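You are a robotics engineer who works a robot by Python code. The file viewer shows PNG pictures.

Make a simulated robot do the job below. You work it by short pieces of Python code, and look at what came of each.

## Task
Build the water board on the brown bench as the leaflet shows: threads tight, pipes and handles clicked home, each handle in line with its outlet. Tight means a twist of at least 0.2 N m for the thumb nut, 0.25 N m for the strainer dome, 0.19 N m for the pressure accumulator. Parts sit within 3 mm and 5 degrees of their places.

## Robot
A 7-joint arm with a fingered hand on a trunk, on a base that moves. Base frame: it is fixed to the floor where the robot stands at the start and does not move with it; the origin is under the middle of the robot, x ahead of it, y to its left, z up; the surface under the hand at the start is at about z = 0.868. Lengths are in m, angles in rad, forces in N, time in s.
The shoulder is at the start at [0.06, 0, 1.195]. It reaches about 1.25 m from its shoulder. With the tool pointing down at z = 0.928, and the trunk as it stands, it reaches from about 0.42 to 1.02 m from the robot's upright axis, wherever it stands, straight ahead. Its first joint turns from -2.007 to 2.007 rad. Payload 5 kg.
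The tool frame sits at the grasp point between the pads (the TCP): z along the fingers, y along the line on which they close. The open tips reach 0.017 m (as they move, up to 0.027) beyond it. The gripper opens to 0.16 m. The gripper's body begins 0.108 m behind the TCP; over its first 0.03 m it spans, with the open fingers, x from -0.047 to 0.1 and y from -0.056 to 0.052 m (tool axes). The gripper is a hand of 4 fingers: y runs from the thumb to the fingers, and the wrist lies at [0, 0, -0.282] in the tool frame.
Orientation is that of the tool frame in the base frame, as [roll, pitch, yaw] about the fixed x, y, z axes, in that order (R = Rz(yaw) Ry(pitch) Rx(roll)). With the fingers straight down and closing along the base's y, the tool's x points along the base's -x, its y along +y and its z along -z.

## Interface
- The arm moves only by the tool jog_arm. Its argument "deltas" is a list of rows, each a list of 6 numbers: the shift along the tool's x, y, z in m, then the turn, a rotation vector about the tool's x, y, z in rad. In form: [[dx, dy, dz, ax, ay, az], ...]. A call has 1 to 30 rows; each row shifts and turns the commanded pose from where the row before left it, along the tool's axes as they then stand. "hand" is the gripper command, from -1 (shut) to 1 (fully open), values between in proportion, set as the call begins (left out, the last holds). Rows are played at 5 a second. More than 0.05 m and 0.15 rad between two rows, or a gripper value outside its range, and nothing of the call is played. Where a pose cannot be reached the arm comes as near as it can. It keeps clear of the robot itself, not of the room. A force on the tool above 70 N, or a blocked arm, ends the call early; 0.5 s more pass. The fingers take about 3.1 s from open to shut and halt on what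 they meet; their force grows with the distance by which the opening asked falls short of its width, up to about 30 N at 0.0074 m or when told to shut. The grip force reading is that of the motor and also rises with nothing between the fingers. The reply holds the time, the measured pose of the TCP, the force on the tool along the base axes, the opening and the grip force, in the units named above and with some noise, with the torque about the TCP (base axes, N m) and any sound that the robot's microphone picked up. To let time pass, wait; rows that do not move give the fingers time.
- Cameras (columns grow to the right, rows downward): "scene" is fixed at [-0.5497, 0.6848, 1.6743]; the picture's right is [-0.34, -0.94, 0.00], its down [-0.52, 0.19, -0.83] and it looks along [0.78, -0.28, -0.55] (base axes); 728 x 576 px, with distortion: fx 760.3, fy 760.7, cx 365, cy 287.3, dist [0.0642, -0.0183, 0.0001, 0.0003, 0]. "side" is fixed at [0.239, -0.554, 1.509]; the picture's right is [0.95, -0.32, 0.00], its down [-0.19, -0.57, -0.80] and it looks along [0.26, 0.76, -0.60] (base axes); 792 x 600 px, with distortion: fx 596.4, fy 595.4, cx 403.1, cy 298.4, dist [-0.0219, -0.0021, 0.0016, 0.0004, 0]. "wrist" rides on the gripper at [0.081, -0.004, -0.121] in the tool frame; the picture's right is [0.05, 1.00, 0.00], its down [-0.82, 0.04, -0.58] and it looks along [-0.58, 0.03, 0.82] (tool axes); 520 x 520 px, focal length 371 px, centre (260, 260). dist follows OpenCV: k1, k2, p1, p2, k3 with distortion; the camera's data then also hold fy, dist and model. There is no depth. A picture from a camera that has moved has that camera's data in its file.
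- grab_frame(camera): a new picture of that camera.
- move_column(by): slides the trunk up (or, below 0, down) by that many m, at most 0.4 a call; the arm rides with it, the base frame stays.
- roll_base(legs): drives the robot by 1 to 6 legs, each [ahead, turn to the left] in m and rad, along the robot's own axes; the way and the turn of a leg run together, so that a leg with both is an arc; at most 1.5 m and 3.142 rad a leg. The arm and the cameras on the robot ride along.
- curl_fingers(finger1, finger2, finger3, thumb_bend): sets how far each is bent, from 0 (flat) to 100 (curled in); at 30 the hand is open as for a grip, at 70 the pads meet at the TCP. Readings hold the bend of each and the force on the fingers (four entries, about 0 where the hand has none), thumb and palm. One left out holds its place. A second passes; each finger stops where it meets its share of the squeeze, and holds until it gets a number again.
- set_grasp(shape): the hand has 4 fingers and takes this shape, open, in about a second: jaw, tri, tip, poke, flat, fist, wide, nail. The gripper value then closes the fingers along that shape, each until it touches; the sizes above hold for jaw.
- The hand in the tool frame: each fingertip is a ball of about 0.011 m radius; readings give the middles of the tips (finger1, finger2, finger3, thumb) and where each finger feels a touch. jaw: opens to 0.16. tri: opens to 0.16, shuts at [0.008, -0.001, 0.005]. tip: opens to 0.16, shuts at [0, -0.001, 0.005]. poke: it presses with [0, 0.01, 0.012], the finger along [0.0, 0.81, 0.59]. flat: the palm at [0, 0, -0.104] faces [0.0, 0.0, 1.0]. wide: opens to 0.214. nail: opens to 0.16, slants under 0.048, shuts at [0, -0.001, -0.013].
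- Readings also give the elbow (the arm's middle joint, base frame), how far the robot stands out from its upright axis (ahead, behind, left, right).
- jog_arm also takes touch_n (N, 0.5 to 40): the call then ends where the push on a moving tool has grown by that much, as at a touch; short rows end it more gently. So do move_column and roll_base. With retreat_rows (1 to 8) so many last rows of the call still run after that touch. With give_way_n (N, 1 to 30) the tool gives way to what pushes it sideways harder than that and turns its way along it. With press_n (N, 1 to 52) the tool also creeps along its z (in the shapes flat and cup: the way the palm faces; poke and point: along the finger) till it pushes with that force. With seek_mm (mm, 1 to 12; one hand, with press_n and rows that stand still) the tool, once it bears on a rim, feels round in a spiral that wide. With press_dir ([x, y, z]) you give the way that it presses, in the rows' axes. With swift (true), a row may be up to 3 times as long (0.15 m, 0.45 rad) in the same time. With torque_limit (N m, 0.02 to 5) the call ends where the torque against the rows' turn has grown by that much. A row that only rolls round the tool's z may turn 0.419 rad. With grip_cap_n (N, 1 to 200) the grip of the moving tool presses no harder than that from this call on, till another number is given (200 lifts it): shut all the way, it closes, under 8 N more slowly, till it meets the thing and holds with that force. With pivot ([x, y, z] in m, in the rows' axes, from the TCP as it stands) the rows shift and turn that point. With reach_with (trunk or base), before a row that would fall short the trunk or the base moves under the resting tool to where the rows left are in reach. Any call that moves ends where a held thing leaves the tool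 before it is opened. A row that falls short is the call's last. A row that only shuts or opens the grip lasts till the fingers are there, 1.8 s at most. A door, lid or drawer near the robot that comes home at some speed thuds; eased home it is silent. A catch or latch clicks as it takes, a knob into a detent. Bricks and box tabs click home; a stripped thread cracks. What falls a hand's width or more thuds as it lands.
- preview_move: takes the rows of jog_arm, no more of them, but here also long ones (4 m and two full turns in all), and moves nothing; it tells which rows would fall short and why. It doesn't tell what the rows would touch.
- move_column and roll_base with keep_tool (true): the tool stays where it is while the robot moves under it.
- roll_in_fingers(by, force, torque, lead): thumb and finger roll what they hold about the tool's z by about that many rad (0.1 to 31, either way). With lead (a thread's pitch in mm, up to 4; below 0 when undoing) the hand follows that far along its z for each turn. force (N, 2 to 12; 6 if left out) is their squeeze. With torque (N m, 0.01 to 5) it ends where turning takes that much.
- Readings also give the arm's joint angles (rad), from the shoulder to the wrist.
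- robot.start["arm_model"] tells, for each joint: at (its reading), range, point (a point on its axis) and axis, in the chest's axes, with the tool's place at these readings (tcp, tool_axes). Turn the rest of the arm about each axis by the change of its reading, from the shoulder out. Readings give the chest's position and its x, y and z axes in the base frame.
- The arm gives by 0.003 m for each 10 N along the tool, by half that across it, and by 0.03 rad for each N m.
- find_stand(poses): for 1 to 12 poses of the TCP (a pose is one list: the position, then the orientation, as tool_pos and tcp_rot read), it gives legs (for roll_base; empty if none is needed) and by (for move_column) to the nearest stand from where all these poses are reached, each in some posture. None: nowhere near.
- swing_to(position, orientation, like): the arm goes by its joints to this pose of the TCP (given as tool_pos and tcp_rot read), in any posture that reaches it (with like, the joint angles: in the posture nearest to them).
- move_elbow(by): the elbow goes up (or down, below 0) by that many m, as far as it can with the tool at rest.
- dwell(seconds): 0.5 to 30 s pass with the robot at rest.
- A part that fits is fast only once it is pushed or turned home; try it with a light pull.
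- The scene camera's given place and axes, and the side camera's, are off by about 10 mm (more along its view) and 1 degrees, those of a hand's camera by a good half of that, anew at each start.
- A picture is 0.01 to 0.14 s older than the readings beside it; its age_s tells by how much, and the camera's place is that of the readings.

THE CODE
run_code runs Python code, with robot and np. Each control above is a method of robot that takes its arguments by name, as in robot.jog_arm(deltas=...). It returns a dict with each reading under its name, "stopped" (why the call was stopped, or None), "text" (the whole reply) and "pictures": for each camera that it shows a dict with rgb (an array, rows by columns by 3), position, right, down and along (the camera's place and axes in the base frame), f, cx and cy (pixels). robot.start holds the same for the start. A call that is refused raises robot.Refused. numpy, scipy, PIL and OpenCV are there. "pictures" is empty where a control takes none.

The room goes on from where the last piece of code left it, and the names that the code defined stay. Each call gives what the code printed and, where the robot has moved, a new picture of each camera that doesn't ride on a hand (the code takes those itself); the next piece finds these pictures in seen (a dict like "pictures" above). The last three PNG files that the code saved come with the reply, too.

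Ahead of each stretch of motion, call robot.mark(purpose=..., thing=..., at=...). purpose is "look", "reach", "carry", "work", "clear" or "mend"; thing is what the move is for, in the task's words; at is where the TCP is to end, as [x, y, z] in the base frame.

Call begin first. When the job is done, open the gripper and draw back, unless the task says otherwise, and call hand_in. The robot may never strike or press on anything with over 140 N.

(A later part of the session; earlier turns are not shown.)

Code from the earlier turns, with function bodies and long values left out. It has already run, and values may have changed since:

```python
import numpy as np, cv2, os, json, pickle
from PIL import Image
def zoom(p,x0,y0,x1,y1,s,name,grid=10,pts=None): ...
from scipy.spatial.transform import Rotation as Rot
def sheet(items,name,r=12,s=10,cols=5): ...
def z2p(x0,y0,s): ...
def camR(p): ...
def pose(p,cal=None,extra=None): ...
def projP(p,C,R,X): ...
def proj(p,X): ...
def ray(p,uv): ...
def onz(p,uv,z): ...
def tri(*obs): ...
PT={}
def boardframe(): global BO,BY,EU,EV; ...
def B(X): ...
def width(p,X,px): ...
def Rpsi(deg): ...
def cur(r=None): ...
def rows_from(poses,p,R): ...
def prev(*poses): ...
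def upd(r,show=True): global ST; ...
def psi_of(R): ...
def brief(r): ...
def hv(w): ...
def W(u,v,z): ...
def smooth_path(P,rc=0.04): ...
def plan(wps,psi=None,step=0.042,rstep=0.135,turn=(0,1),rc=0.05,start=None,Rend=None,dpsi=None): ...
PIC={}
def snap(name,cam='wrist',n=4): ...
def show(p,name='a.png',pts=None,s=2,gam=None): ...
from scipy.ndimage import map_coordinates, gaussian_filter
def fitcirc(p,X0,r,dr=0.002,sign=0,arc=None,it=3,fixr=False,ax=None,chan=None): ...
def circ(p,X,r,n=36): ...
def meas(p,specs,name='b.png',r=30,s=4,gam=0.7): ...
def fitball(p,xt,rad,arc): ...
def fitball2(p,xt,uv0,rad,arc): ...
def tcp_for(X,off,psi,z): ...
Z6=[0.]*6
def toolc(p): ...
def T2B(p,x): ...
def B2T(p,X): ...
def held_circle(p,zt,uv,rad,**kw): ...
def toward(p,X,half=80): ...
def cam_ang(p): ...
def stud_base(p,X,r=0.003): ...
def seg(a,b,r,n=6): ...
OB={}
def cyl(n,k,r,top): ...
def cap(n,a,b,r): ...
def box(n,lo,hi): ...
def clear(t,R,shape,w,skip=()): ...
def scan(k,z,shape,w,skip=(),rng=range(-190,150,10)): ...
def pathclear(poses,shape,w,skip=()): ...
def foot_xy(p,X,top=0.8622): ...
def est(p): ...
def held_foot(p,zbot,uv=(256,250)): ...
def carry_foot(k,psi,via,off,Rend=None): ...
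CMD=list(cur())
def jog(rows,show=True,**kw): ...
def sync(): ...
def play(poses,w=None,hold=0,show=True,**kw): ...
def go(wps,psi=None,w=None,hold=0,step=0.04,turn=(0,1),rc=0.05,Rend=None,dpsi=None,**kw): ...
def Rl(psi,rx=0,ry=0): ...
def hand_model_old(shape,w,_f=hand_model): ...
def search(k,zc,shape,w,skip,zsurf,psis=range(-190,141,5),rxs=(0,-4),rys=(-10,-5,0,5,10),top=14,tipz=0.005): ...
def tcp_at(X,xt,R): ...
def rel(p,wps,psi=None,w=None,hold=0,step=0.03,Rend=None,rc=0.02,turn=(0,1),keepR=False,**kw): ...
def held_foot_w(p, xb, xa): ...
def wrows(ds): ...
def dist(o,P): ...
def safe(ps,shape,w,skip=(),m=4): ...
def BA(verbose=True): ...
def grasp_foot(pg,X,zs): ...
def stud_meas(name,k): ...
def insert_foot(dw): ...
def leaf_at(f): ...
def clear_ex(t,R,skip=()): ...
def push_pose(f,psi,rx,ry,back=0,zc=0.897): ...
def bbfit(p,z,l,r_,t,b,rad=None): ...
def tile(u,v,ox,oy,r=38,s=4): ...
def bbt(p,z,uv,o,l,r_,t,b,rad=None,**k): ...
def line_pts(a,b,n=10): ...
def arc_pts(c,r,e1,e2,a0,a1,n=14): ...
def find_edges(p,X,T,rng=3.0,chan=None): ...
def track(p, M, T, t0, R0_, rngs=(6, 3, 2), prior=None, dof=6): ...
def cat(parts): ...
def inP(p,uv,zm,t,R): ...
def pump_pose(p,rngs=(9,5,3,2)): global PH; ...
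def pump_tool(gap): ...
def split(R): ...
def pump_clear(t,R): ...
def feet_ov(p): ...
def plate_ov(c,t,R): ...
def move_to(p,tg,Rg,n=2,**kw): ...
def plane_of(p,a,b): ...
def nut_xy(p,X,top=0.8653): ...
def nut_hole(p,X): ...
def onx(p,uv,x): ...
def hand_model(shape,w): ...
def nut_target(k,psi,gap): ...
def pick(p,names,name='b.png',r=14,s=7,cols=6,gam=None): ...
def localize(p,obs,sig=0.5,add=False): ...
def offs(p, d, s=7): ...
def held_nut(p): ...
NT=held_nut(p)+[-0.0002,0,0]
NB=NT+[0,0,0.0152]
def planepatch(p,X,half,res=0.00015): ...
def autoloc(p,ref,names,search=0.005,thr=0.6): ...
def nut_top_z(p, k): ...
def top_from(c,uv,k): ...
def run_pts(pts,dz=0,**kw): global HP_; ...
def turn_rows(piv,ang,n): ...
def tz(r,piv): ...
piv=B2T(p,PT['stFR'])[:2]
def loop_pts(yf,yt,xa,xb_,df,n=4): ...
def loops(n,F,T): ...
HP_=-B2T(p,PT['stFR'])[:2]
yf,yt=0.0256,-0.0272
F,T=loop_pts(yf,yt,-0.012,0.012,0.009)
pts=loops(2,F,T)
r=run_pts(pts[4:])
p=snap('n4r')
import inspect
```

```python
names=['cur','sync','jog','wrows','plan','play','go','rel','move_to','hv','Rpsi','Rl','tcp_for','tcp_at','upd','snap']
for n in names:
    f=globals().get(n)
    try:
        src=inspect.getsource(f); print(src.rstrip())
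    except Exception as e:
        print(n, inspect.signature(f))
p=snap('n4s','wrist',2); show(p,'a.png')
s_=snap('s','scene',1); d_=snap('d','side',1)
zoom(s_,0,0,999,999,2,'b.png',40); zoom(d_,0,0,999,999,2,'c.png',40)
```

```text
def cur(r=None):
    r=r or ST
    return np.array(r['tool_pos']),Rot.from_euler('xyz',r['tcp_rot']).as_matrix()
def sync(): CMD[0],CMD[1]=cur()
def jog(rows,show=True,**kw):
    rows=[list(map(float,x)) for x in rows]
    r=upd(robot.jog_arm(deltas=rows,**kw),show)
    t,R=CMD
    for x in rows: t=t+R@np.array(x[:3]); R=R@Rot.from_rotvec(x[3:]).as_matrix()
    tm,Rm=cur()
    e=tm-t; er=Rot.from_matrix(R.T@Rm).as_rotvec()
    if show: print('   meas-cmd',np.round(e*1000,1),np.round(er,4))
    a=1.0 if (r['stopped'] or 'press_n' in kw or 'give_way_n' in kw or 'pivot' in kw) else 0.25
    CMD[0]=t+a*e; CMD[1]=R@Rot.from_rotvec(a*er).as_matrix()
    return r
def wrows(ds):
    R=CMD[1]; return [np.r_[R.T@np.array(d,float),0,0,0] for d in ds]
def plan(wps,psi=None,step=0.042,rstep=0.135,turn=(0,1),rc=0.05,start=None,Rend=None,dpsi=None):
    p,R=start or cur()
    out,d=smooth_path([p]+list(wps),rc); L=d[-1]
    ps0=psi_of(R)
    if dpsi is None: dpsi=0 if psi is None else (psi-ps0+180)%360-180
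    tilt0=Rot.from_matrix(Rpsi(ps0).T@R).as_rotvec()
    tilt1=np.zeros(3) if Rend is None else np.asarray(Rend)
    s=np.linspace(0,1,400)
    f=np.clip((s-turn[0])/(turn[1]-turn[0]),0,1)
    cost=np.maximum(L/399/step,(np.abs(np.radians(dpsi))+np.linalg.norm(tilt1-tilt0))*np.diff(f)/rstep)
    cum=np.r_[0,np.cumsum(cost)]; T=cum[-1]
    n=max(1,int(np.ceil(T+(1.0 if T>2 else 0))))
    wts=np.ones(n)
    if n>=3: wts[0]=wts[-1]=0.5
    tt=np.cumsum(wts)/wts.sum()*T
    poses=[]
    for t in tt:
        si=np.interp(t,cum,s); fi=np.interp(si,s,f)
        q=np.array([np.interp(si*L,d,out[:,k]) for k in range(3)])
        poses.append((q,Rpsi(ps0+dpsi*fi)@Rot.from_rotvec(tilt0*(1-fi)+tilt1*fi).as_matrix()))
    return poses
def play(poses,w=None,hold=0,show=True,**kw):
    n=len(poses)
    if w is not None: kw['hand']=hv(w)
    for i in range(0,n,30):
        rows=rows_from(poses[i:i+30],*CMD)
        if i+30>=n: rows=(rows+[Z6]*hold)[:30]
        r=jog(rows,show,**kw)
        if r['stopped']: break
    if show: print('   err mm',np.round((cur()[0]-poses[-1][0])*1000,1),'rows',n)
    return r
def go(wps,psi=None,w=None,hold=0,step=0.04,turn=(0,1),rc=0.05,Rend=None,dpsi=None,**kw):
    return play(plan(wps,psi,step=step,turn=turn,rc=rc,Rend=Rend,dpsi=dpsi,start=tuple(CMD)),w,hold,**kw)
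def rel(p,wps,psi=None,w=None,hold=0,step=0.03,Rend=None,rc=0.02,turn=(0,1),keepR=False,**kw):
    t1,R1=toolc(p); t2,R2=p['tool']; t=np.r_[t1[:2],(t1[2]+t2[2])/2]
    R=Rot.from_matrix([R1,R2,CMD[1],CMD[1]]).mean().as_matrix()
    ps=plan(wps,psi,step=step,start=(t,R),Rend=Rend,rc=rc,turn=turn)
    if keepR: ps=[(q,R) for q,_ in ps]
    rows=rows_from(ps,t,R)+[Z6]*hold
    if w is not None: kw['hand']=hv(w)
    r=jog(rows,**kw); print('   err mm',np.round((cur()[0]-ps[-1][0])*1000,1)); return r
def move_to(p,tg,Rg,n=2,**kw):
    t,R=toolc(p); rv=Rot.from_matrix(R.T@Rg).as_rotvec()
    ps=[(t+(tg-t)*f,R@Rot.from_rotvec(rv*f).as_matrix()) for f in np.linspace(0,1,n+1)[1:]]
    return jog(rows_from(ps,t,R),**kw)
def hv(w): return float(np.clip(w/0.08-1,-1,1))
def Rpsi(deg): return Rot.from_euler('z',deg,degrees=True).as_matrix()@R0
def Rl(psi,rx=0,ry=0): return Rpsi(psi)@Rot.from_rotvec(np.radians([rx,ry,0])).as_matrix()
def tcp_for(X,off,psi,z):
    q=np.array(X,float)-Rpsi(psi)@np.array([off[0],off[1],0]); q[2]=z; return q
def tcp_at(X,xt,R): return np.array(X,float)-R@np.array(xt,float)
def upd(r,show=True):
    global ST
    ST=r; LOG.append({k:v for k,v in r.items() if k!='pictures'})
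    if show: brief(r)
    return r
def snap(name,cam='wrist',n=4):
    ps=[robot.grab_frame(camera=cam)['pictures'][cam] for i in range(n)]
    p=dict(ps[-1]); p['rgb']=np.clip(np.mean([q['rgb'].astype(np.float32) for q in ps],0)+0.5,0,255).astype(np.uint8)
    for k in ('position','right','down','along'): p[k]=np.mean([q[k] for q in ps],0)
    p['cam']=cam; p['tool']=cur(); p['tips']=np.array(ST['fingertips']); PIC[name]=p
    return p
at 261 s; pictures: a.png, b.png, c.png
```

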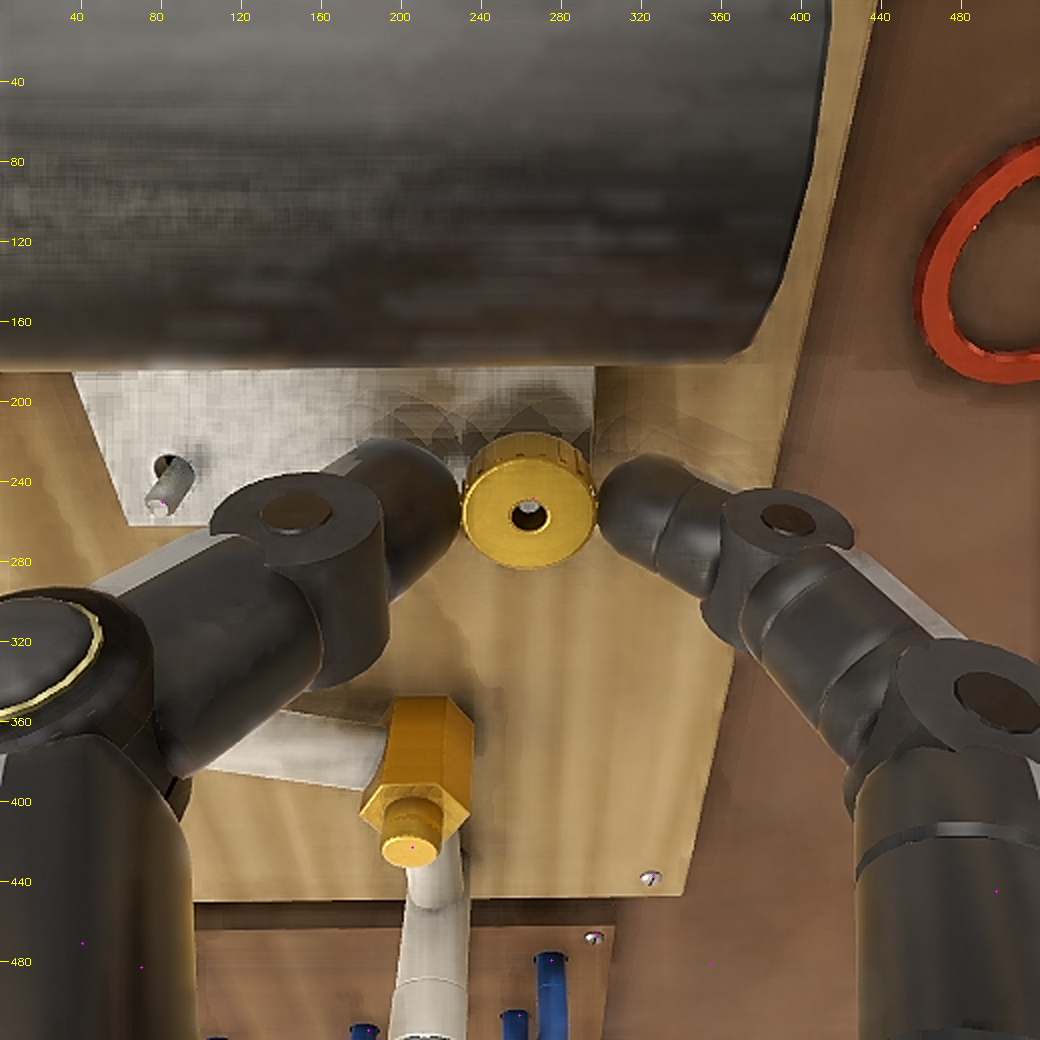

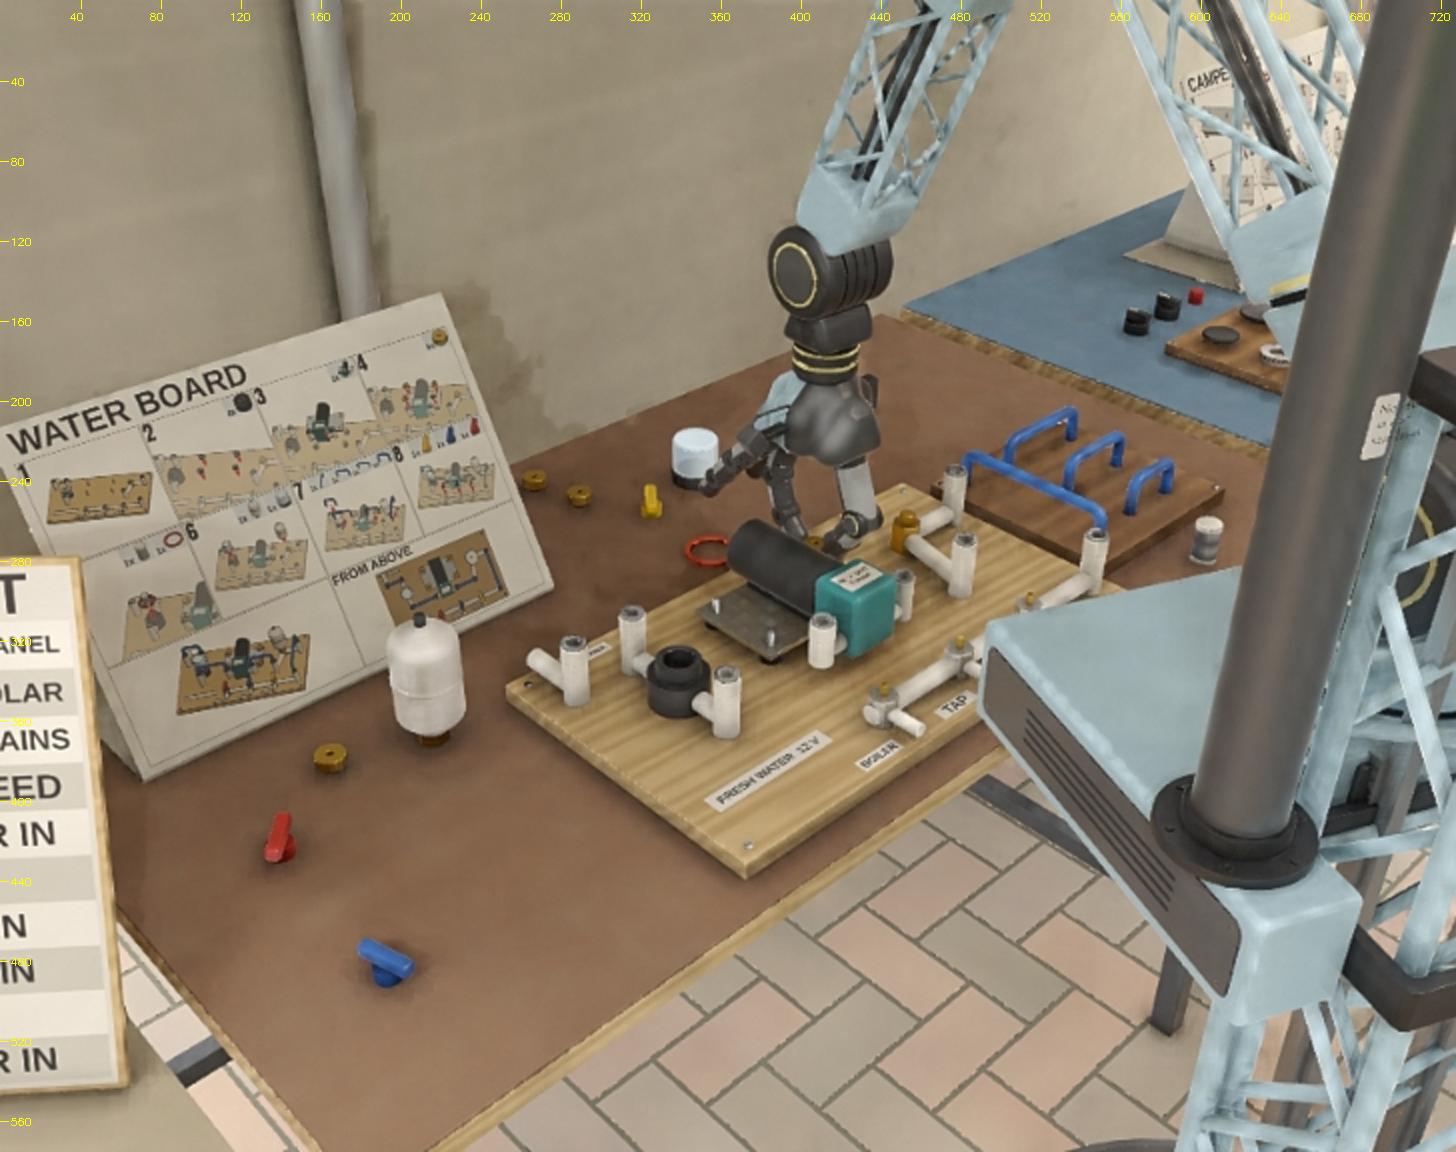

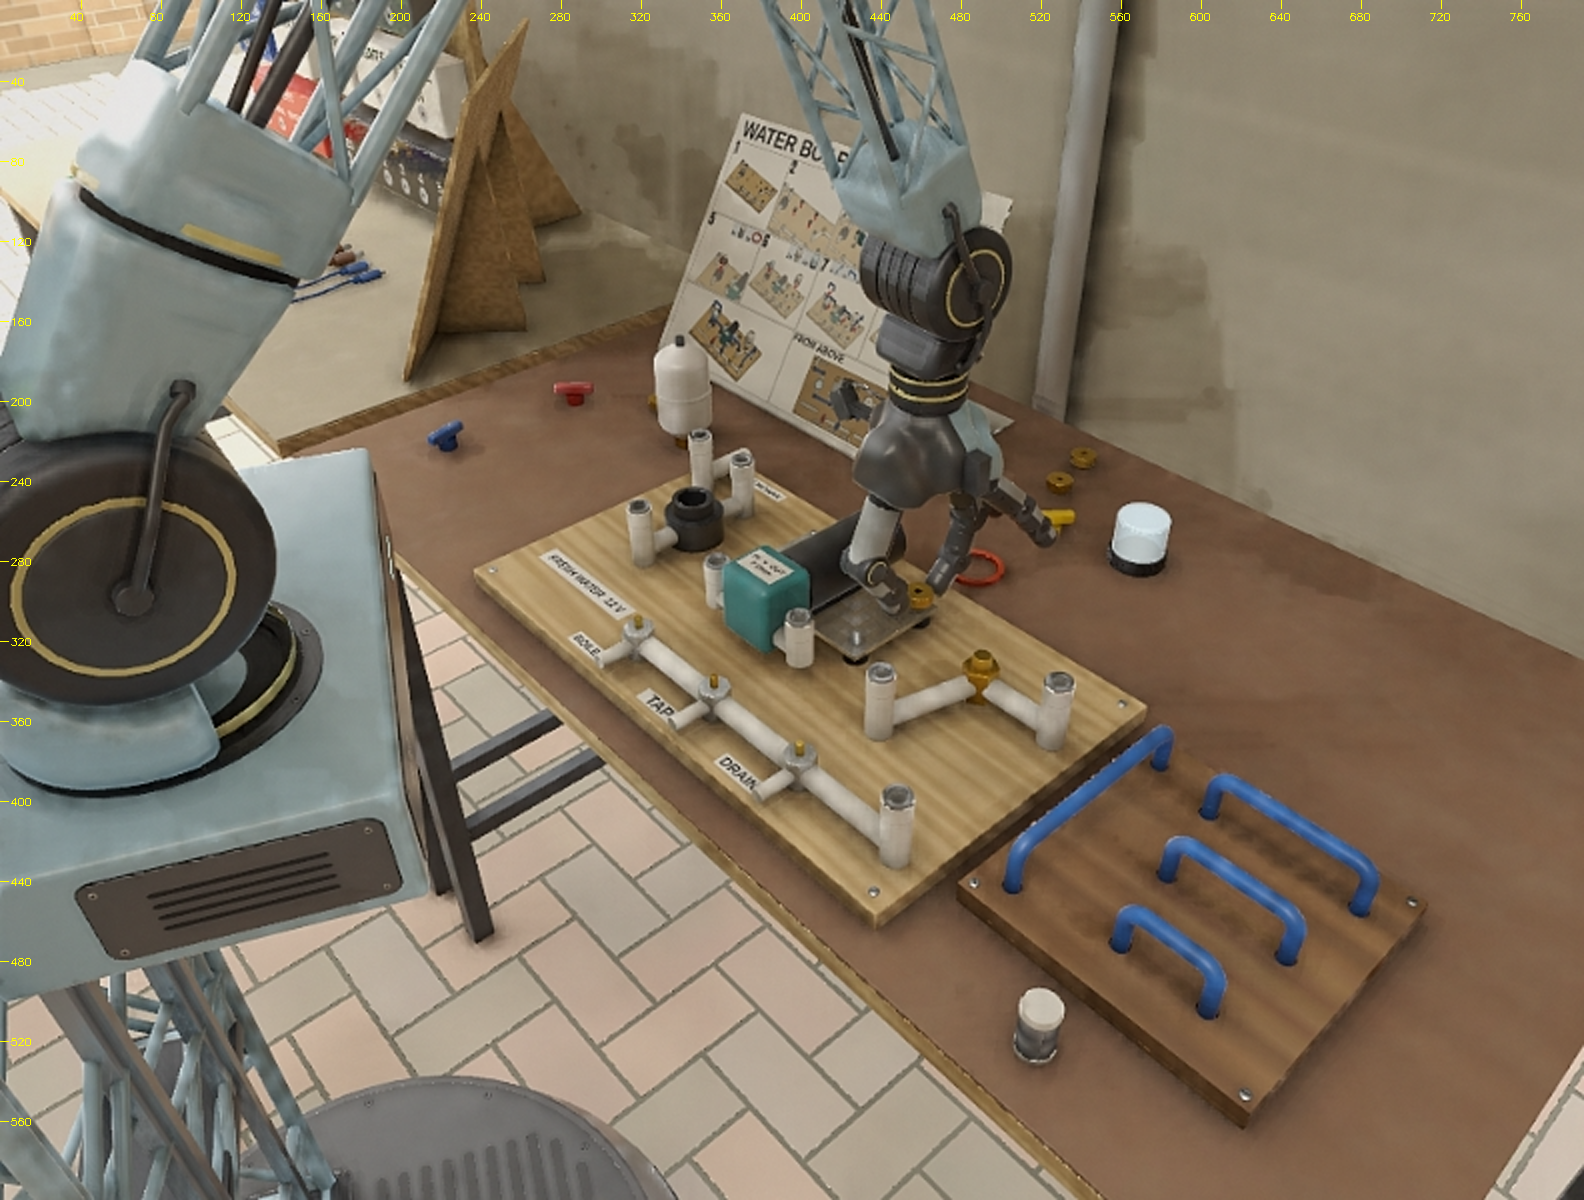

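```python
robot.mark(purpose='work',thing='thumb nut',at=[0.581,0.1765,0.904])
HP_=-B2T(PIC['n4r'],PT['stFR'])[:2]; print(HP_, B2T(p,PT['stFR']), nut_top_z(p,'stFR')[:2])
yf,yt=0.0256,-0.0272; F,T=loop_pts(yf,yt,-0.012,0.012,0.009)
r=run_pts(loops(3,F,T))
p=snap('n4t'); ob=autoloc(p,PIC['n4l'],['stNR','tee','bFR','rFL'])
z,dxy,E=nut_top_z(p,'stFR'); print(z,dxy,B2T(p,PT['stFR']))
zoom(p,160,170,360,330,5,'a.png',20,E)
```

```text
[ 0.0002 -0.0013] [0.0005 0.002  0.0089] (np.float64(0.9020004686086261), array([-0.8, -0.4]))
t 267.5 p [0.5733 0.1602 0.906 ] psi -70.1 z [ 0.0075  0.0016 -1.    ] F [4.6, 0.7, -2.1] T [0.01, -0.01, -0.09] w 0.0323 g 0.1 stop: None
   extra {'touch': [None, [0.0055, 0.0224, 0.007], None, None], "joints allow a turn about the tool's z of": [4.014, -4.014]}
   meas-cmd [ 2.2 -0.3  0.7] [-0.0037 -0.0015  0.0043]
t 269.8 p [0.5809 0.1761 0.9051] psi -70.0 z [ 0.004   0.0025 -1.    ] F [-0.1, -0.6, 0.1] T [-0.01, 0.0, -0.02] w 0.0278 g 0.1 stop: None
   extra {"joints allow a turn about the tool's z of": [4.014, -4.014]}
   meas-cmd [-1.1 -0.9 -0.4] [0.0002 0.0009 0.0013]
stNR 0.89 [0.4 0.9]; tee 0.97 [0.  0.7]; bFR 0.87 [-0.2  0.6]; rFL 0.83 [-0.2  0.3]; extra [-0.4  0.5 -0.2  0.6  0.1 -1.5] res [-0.2  0.2  0.1 -0.1  0.   0.1  0.2 -0.2]
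0.8990994044902846 [-0.3 -0.1] [0.0005 0.0002 0.0087]
at 270 s; pictures: scene, side, a.png
```

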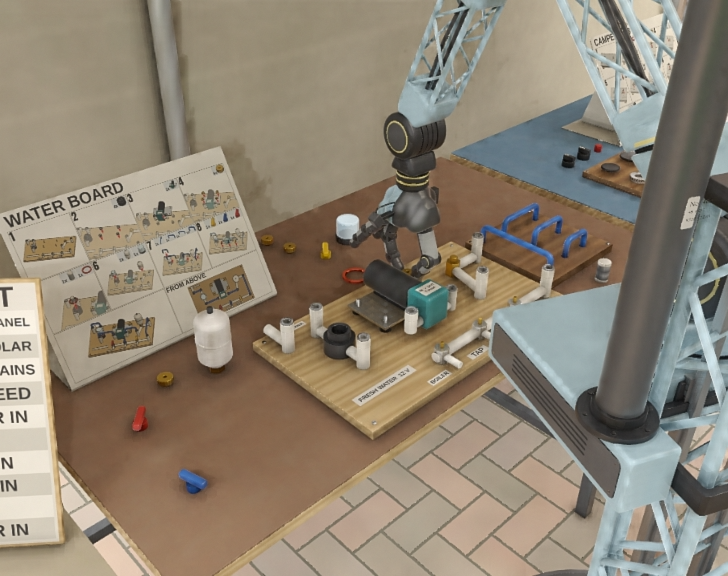

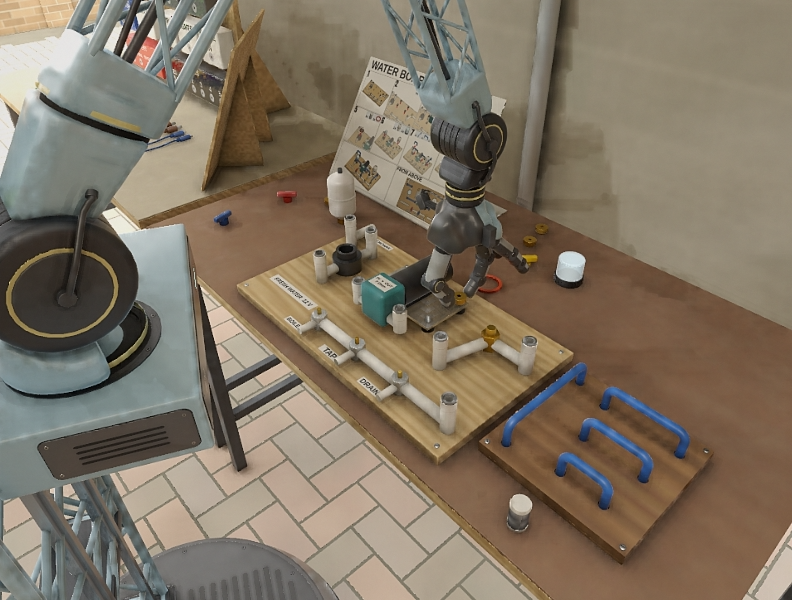

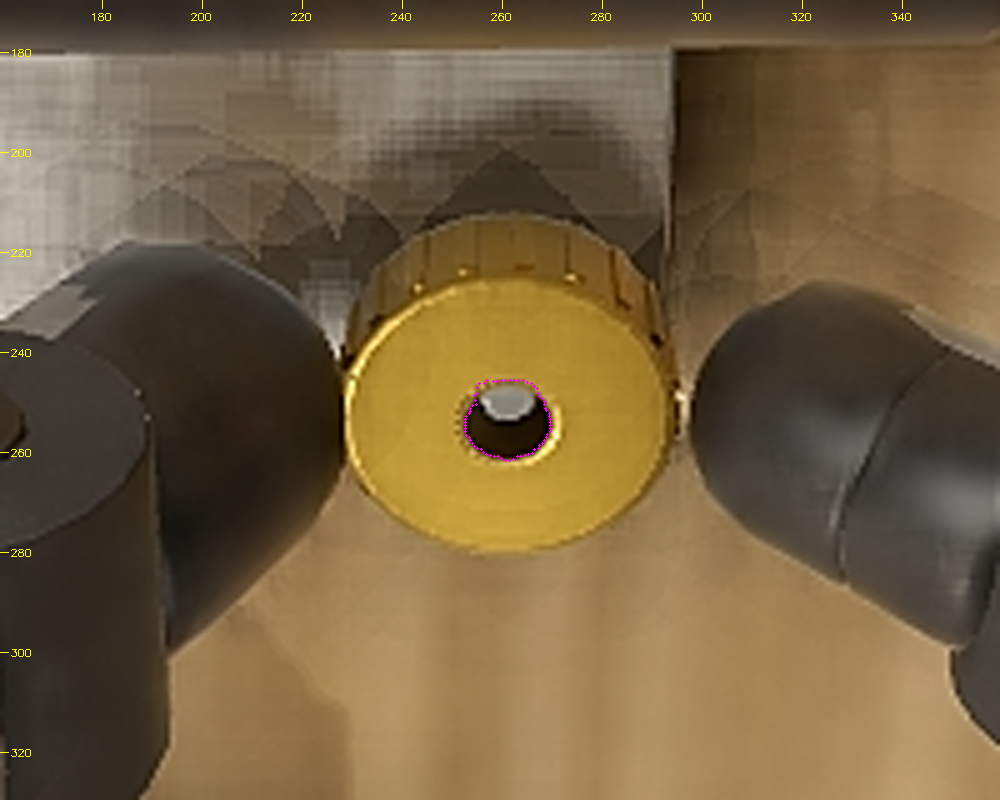

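```python
HP_=-B2T(p,PT['stFR'])[:2]
r=run_pts(loops(1,F,T))
p=snap('n4u'); ob=autoloc(p,PIC['n4l'],['stNR','tee','bFR','rFL'])
z,dxy,E=nut_top_z(p,'stFR'); print(z,dxy,B2T(p,PT['stFR']))
zoom(p,160,170,360,330,5,'a.png',20,E)
```

```text
t 273.3 p [0.5815 0.1776 0.9056] psi -70.0 z [ 0.004   0.0025 -1.    ] F [-0.2, 0.2, 0.4] T [-0.01, 0.01, -0.01] w 0.0292 g 0.0 stop: None
   extra {'touch': [None, None, None, [0.0021, -0.0127, 0.005]], "joints allow a turn about the tool's z of": [4.014, -4.014]}
   meas-cmd [-0.3  0.3  0.2] [0.0001 0.0007 0.0009]
stNR 0.89 [ 0.3 -0.7]; tee 0.96 [ 1.  -2.1]; bFR 0.89 [ 2.1 -2.4]; rFL 0.83 [ 2.1 -3.6]; extra [-0.5 -0.5  0.7  2.3 -0.2 -0.8] res [-0.1  0.2 -0.1 -0.1 -0.1 -0.   0.2 -0.3]
0.8992743281610075 [-0.1 -0. ] [-0.0004 -0.0009  0.0089]
at 273 s; pictures: scene, side, a.png
```

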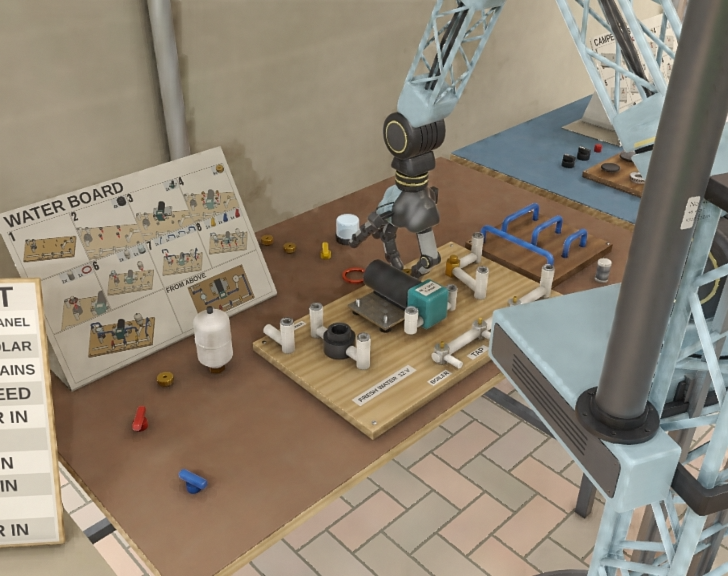

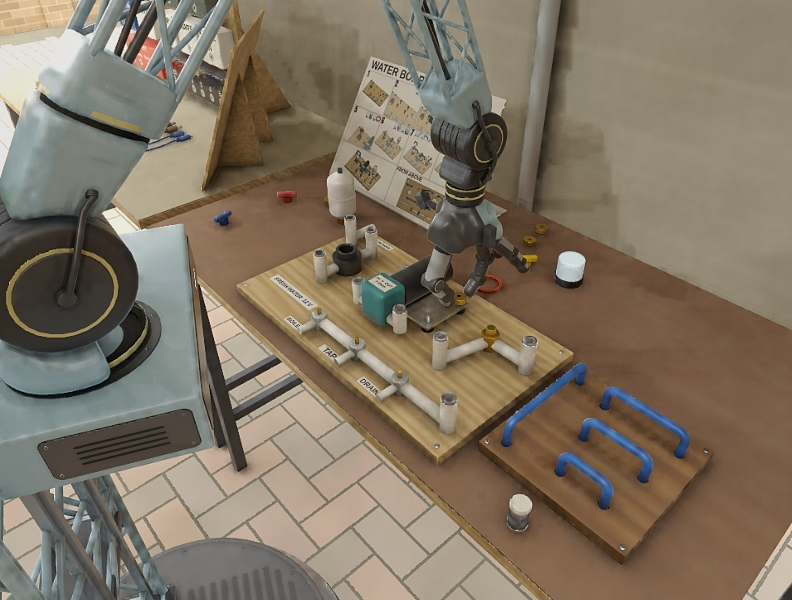

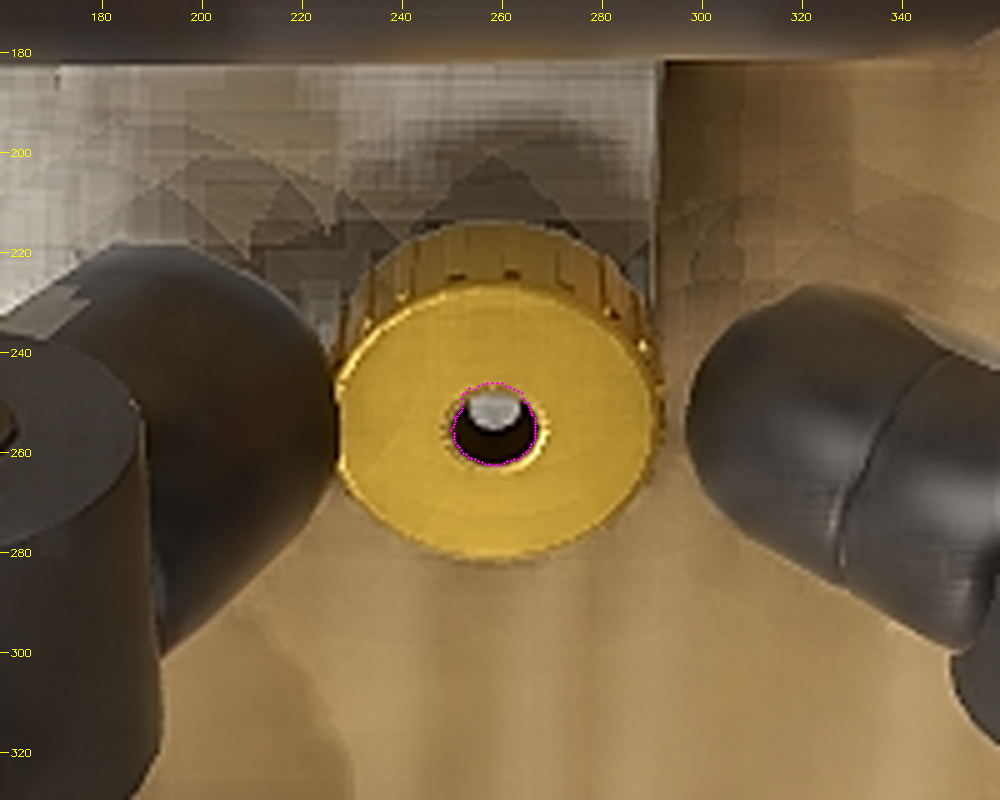

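```python
def stud_depth(p,k,uv0=(258,255)):
    Xh,rr,res,E=fitcirc(p,onz(p,uv0,0.900),0.0031,dr=0.003,sign=1,it=5,arc=toward(p,PT[k],110))
    # profile through the hole along the picture's vertical
    C,_=pose(p); d=(C-Xh); d[2]=0; d/=np.linalg.norm(d)
    img=p['rgb'].astype(np.float32).mean(-1)
    s=np.linspace(-0.005,0.006,111); n=np.array([-d[1],d[0],0])
    prof=np.mean([map_coordinates(img,proj(p,Xh+s[:,None]*d+n*o)[:,::-1].T,order=1) for o in(-0.0004,0,0.0004)],0)
    g=np.gradient(prof); i1=np.argmin(g[20:80])+20; i2=np.argmax(g[i1:100])+i1
    def cen(i,sg):
        w=np.clip(sg*g[i-6:i+7],0,None); return (w*s[i-6:i+7]).sum()/w.sum()
    gap=cen(i2,1)-cen(i1,-1); tanv=np.linalg.norm((C-Xh)[:2])/(C-Xh)[2]
    return round(gap*1000,2),round(gap/tanv*1000,2),round(rr*1000,2)
for k in ['n4l','n4m','n4n','n4o','n4p','n4q','n4r','n4s','n4t','n4u']:
    try: print(k,stud_depth(PIC[k],'stFR'))
    except Exception as e: print(k,e)
```

```text
n4l (np.float64(6.9), np.float64(9.96), np.float64(3.22))
n4m (np.float64(0.94), np.float64(1.39), np.float64(3.29))
n4n (np.float64(0.75), np.float64(1.12), np.float64(3.37))
n4o (np.float64(4.72), np.float64(6.77), np.float64(3.22))
n4p (np.float64(1.34), np.float64(1.96), np.float64(3.29))
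n4q (np.float64(1.98), np.float64(2.94), np.float64(3.22))
n4r (np.float64(4.15), np.float64(6.12), np.float64(0.56))
n4s (np.float64(4.15), np.float64(6.11), np.float64(0.56))
n4t (np.float64(0.57), np.float64(0.85), np.float64(3.17))
n4u (np.float64(1.02), np.float64(1.53), np.float64(2.97))
at 273 s; pictures: none, as the robot has not moved
```

```python
robot.mark(purpose='work',thing='thumb nut',at=[0.581,0.1765,0.904])
piv=B2T(p,PT['stFR'])[:2]; print(piv)
r=jog([Z6]*3,hand=-1,grip_cap_n=18)
print('tz',tz(r,piv), r['finger forces'])
piv=np.array([-0.0003,-0.0012])
r=jog(turn_rows(piv,0.48,12),torque_limit=0.25)
print(r['stopped'],'tz',tz(r,piv), r['finger forces'])
print(r['text'])
```

```text
[-0.0004 -0.0009]
t 275.2 p [0.582  0.1778 0.9055] psi -70.0 z [ 0.004   0.0025 -1.    ] F [1.9, 0.3, 0.2] T [0.03, 0.0, 0.02] w 0.0226 g 11.2 stop: None
   extra {'mean force': [1.1, 0.56, -0.09], 'touch': [None, [-0.0019, 0.0116, 0.0052], None, [0.0017, -0.0131, 0.0046]], "joints allow a turn about the tool's z of": [4.014, -4.014]}
   meas-cmd [0.3 0.4 0. ] [0.0001 0.0005 0.0007]
tz 0.019594096250799605 [0.1, 7.9, 0.0, 0.0, 5.5, 0.0]
t 277.9 p [0.5819 0.1776 0.9056] psi -97.3 z [ 0.0021  0.0038 -1.    ] F [3.8, -0.6, 0.0] T [0.0, -0.01, 0.04] w 0.0212 g 17.9 stop: None
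   extra {'touch': [None, [-0.0006, 0.0127, 0.0059], None, [0.0014, -0.0113, 0.0049]], "joints allow a turn about the tool's z of": [3.491, -4.538]}
   meas-cmd [-0.1  0.7  0.1] [ 0.0023  0.0013 -0.0025]
None tz 0.03879122399219485 [0.0, 16.5, 0.0, 0.1, 12.8, 0.0]
time: 277.9
tool_pos: [0.5819, 0.1776, 0.9056]
tcp_rot: [3.14, -0.004, 1.443]
wrist_force: [3.8, -0.6, 0.0]
ft_torque: [0.0, -0.01, 0.04]
gripper_width: 0.0212
grip_force: 17.9
shape: tip
bend: [27.0, 66.0, 27.0, 64.0]
finger forces: [0.0, 16.5, 0.0, 0.1, 12.8, 0.0]
fingertips: [[0.0305, 0.0939, 0.0053], [0.0001, 0.0193, 0.0058], [-0.0303, 0.0942, 0.0038], [-0.0003, -0.022, 0.0027]]
touch: [-, [-0.0006, 0.0127, 0.0059], -, [0.0014, -0.0113, 0.0049]]
joint angles: [-0.424, 0.599, -0.117, 2.108, 0.162, 0.438, 0.309]
elbow: [0.3495, 0.1258, 1.588]
joints allow a turn about the tool's z of: [3.491, -4.538]
trunk travel left (down, up): [-0.552, 0.438]
robot x, y, heading: [0.0013, 0.0024, -0.004]
stands out: [0.693, 0.31, 0.35, 0.35]
chest position: [-0.0002, -0.0012, 1.197]
chest axes: [[1.0, 0.0, -0.0002], [0.0, 1.0, -0.0002], [0.0002, 0.0002, 1.0]]
at 278 s; pictures: scene, side
```

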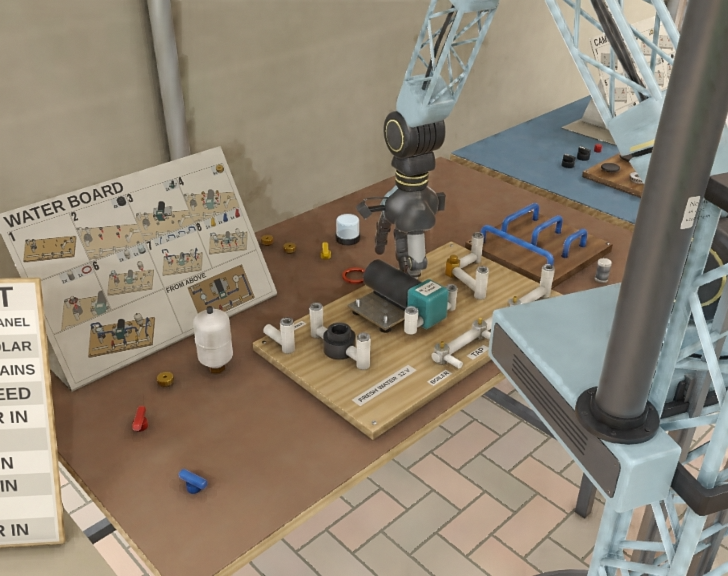

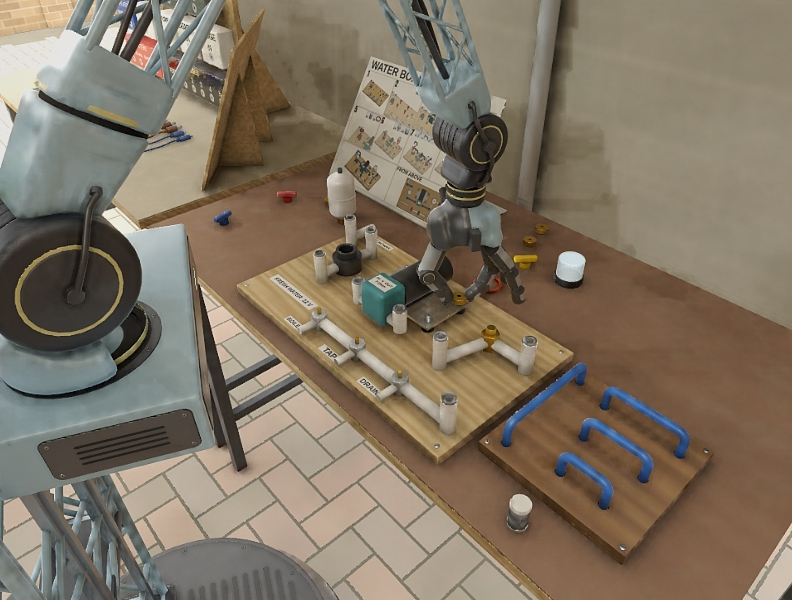

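```python
p0=snap('n4v')
r=jog([Z6]*2+turn_rows(piv,-0.54,5),hand=hv(0.030))
p=snap('n4w'); ob=autoloc(p,PIC['n4l'],['stNR','tee','bFR','rFL'])
z,dxy,E=nut_top_z(p,'stFR'); print(z,dxy,B2T(p,PT['stFR']))
HP_=-B2T(p,PT['stFR'])[:2]
r=run_pts(loops(2,F,T))
p2=snap('n4x'); ob=autoloc(p2,PIC['n4l'],['stNR','tee','bFR','rFL'])
z,dxy,E=nut_top_z(p2,'stFR'); print(z,dxy,B2T(p2,PT['stFR']))
sheet([(k,PIC[k],tuple(proj(PIC[k],np.r_[PT['stFR'][:2],0.899]))) for k in ['n4r','n4t','n4u','n4v','n4w','n4x']],'a.png',r=16,s=12,cols=3)
```

```text
t 280.6 p [0.5812 0.1774 0.9053] psi -66.5 z [ 0.0024  0.001  -1.    ] F [0.0, -0.8, -0.1] T [-0.01, 0.03, -0.02] w 0.0311 g 0.1 stop: None
   extra {"joints allow a turn about the tool's z of": [4.014, -3.84]}
   meas-cmd [-0.5 -0.3 -0.2] [ 0.0018 -0.0009  0.0001]
stNR 0.89 [0.7 0.6]; tee 0.95 [ 1.5 -0.2]; bFR 0.87 [2.4 0. ]; rFL 0.78 [ 2.4 -0.7]; extra [-1.2  0.2  1.1  0.8 -1.5  0.6] res [ 0.1  0.1 -0.1 -0.  -0.3  0.   0.  -0.2]
0.8992080780144188 [0.1 0. ] [-0.0003 -0.0006  0.0088]
t 286.5 p [0.5812 0.1769 0.9044] psi -66.6 z [ 0.0024  0.001  -1.    ] F [-0.4, -0.1, -0.5] T [-0.04, 0.02, -0.01] w 0.0297 g 0.1 stop: None
   extra {"joints allow a turn about the tool's z of": [4.014, -3.84]}
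   meas-cmd [ 0.  -0.3 -1.1] [ 0.0013 -0.0007  0.0021]
stNR 0.93 [0.7 0.4]; tee 0.92 [ 1.3 -0.4]; bFR 0.80 [ 2.2 -0.6]; rFL 0.75 [ 2.2 -0.9]; extra [-1.1  0.1  0.9  1.1 -1.3  0. ] res [-0.   0.2  0.  -0.1 -0.1 -0.1 -0.1 -0.1]
0.898642993213863 [0. 0.] [-0.0003  0.      0.0091]
at 286 s; pictures: scene, side, a.png
```

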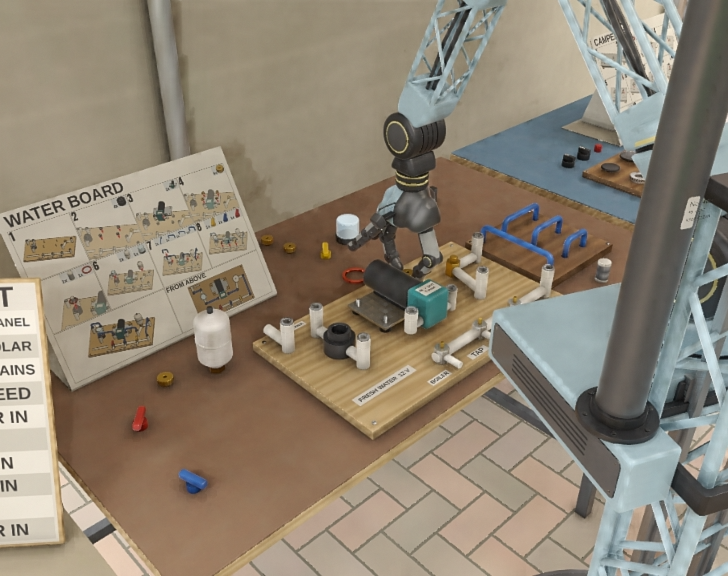

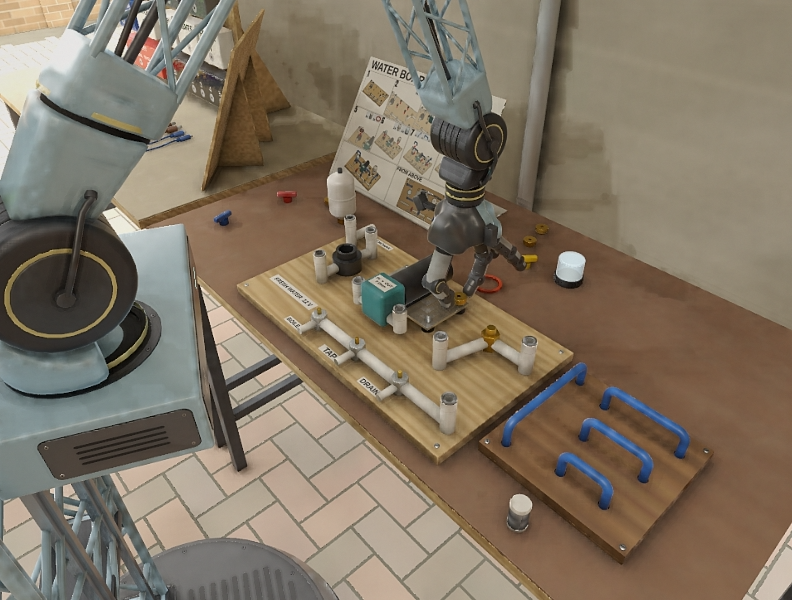

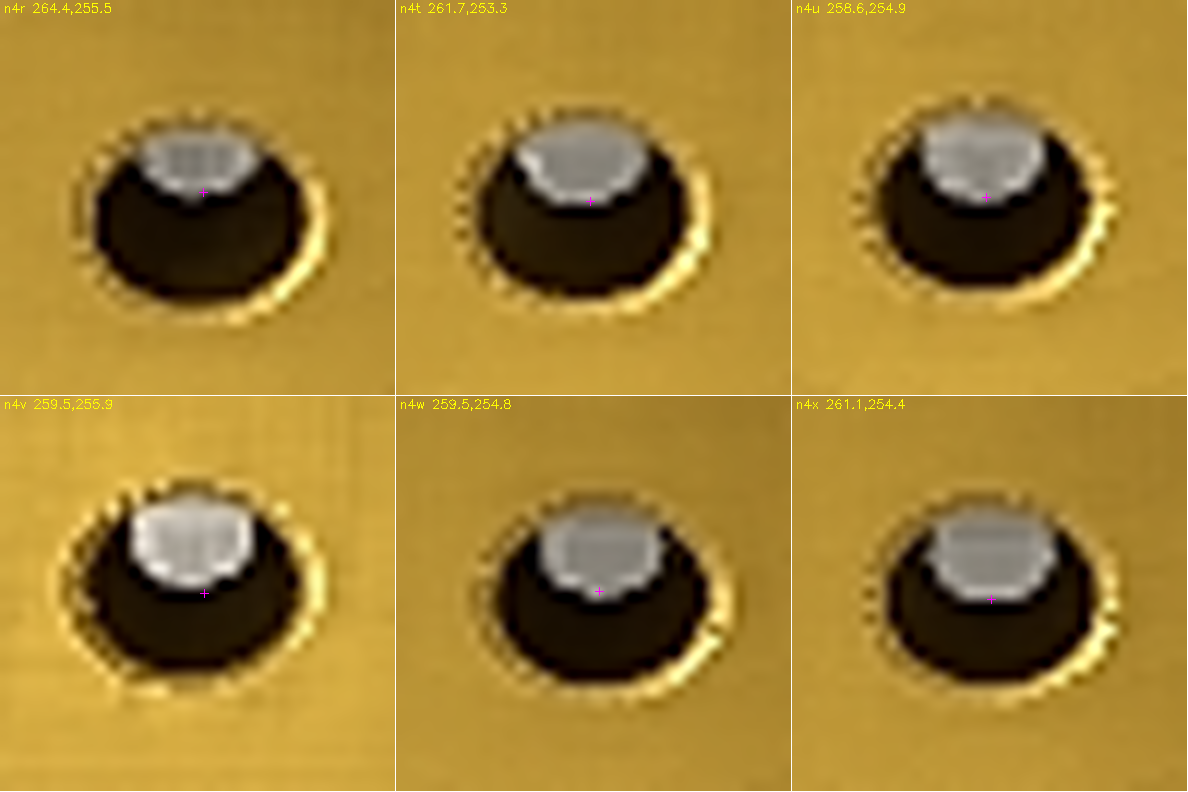

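```python
r=jog([Z6]*4,hand=-1,grip_cap_n=18)
print('tz',tz(r,piv), r['finger forces'])
r=jog(turn_rows(piv,0.56,14),torque_limit=0.25)
print(r['stopped'],'tz',tz(r,piv), r['finger forces'])
print(r['text'][:400])
```

```text
t 288.2 p [0.581  0.1772 0.9041] psi -66.6 z [ 0.0024  0.001  -1.    ] F [0.2, 0.6, 1.1] T [0.01, -0.01, 0.01] w 0.022 g 18.4 stop: None
   extra {'mean force': [-0.06, 0.48, 0.15], 'touch': [None, [-0.0004, 0.0142, 0.0071], None, [-0.0007, -0.0126, 0.0058]], "joints allow a turn about the tool's z of": [4.014, -3.84]}
   meas-cmd [-0.2  0.1 -1.1] [ 0.001  -0.0005  0.0016]
tz 0.01051059127282997 [0.1, 15.6, 0.1, 0.0, 15.0, 0.0]
t 291.3 p [0.5809 0.1782 0.9057] psi -98.2 z [-0.0027 -0.0006 -1.    ] F [1.0, 1.0, 0.0] T [0.06, 0.06, 0.09] w 0.0208 g 17.8 stop: None
   extra {'touch': [None, [-0.0005, 0.0129, 0.0063], None, [0.0007, -0.0109, 0.0052]], "joints allow a turn about the tool's z of": [3.491, -4.538]}
   meas-cmd [-0.5  1.7  0.8] [ 0.0052 -0.0031 -0.0068]
None tz 0.09111611655351376 [0.0, 14.4, 0.0, 0.0, 13.8, 0.0]
time: 291.3
tool_pos: [0.5809, 0.1782, 0.9057]
tcp_rot: [-3.139, 0.001, 1.427]
wrist_force: [1.0, 1.0, 0.0]
ft_torque: [0.06, 0.06, 0.09]
gripper_width: 0.0208
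grip_force: 17.8
shape: tip
bend: [19.0, 65.0, 27.0, 65.0]
finger forces: [0.0, 14.4, 0.0, 0.0, 13.8, 0.0]
fingertips: [[0.0304, 0.1025, 0.0015], [-0.0007, 0.0202, 0.0056], [-0.0296, 0.0949, 0.0036], [0.0, -0.0204, 0.0029]]
touch: [-, [-0.0
at 291 s; pictures: scene, side
```

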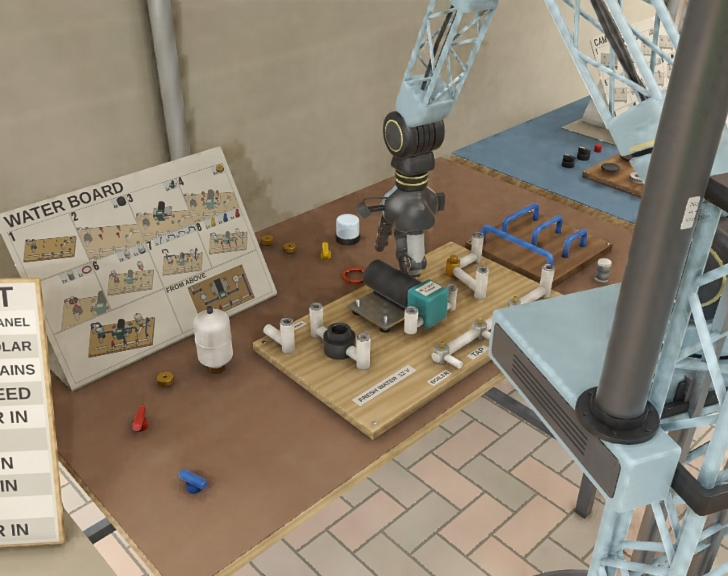

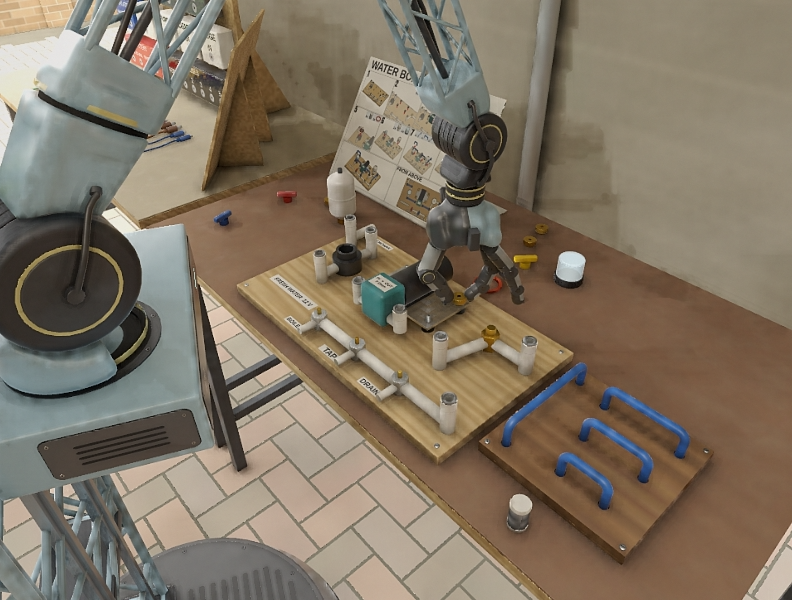

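```python
r=robot.grab_frame(camera='wrist'); print(r.keys()); print(r['text'][:600])
p=snap('n4y'); show(p,'a.png')
```

```text
dict_keys(['stopped', 'text', 'taken', 'pictures'])
taken
at 291 s; pictures: a.png
```

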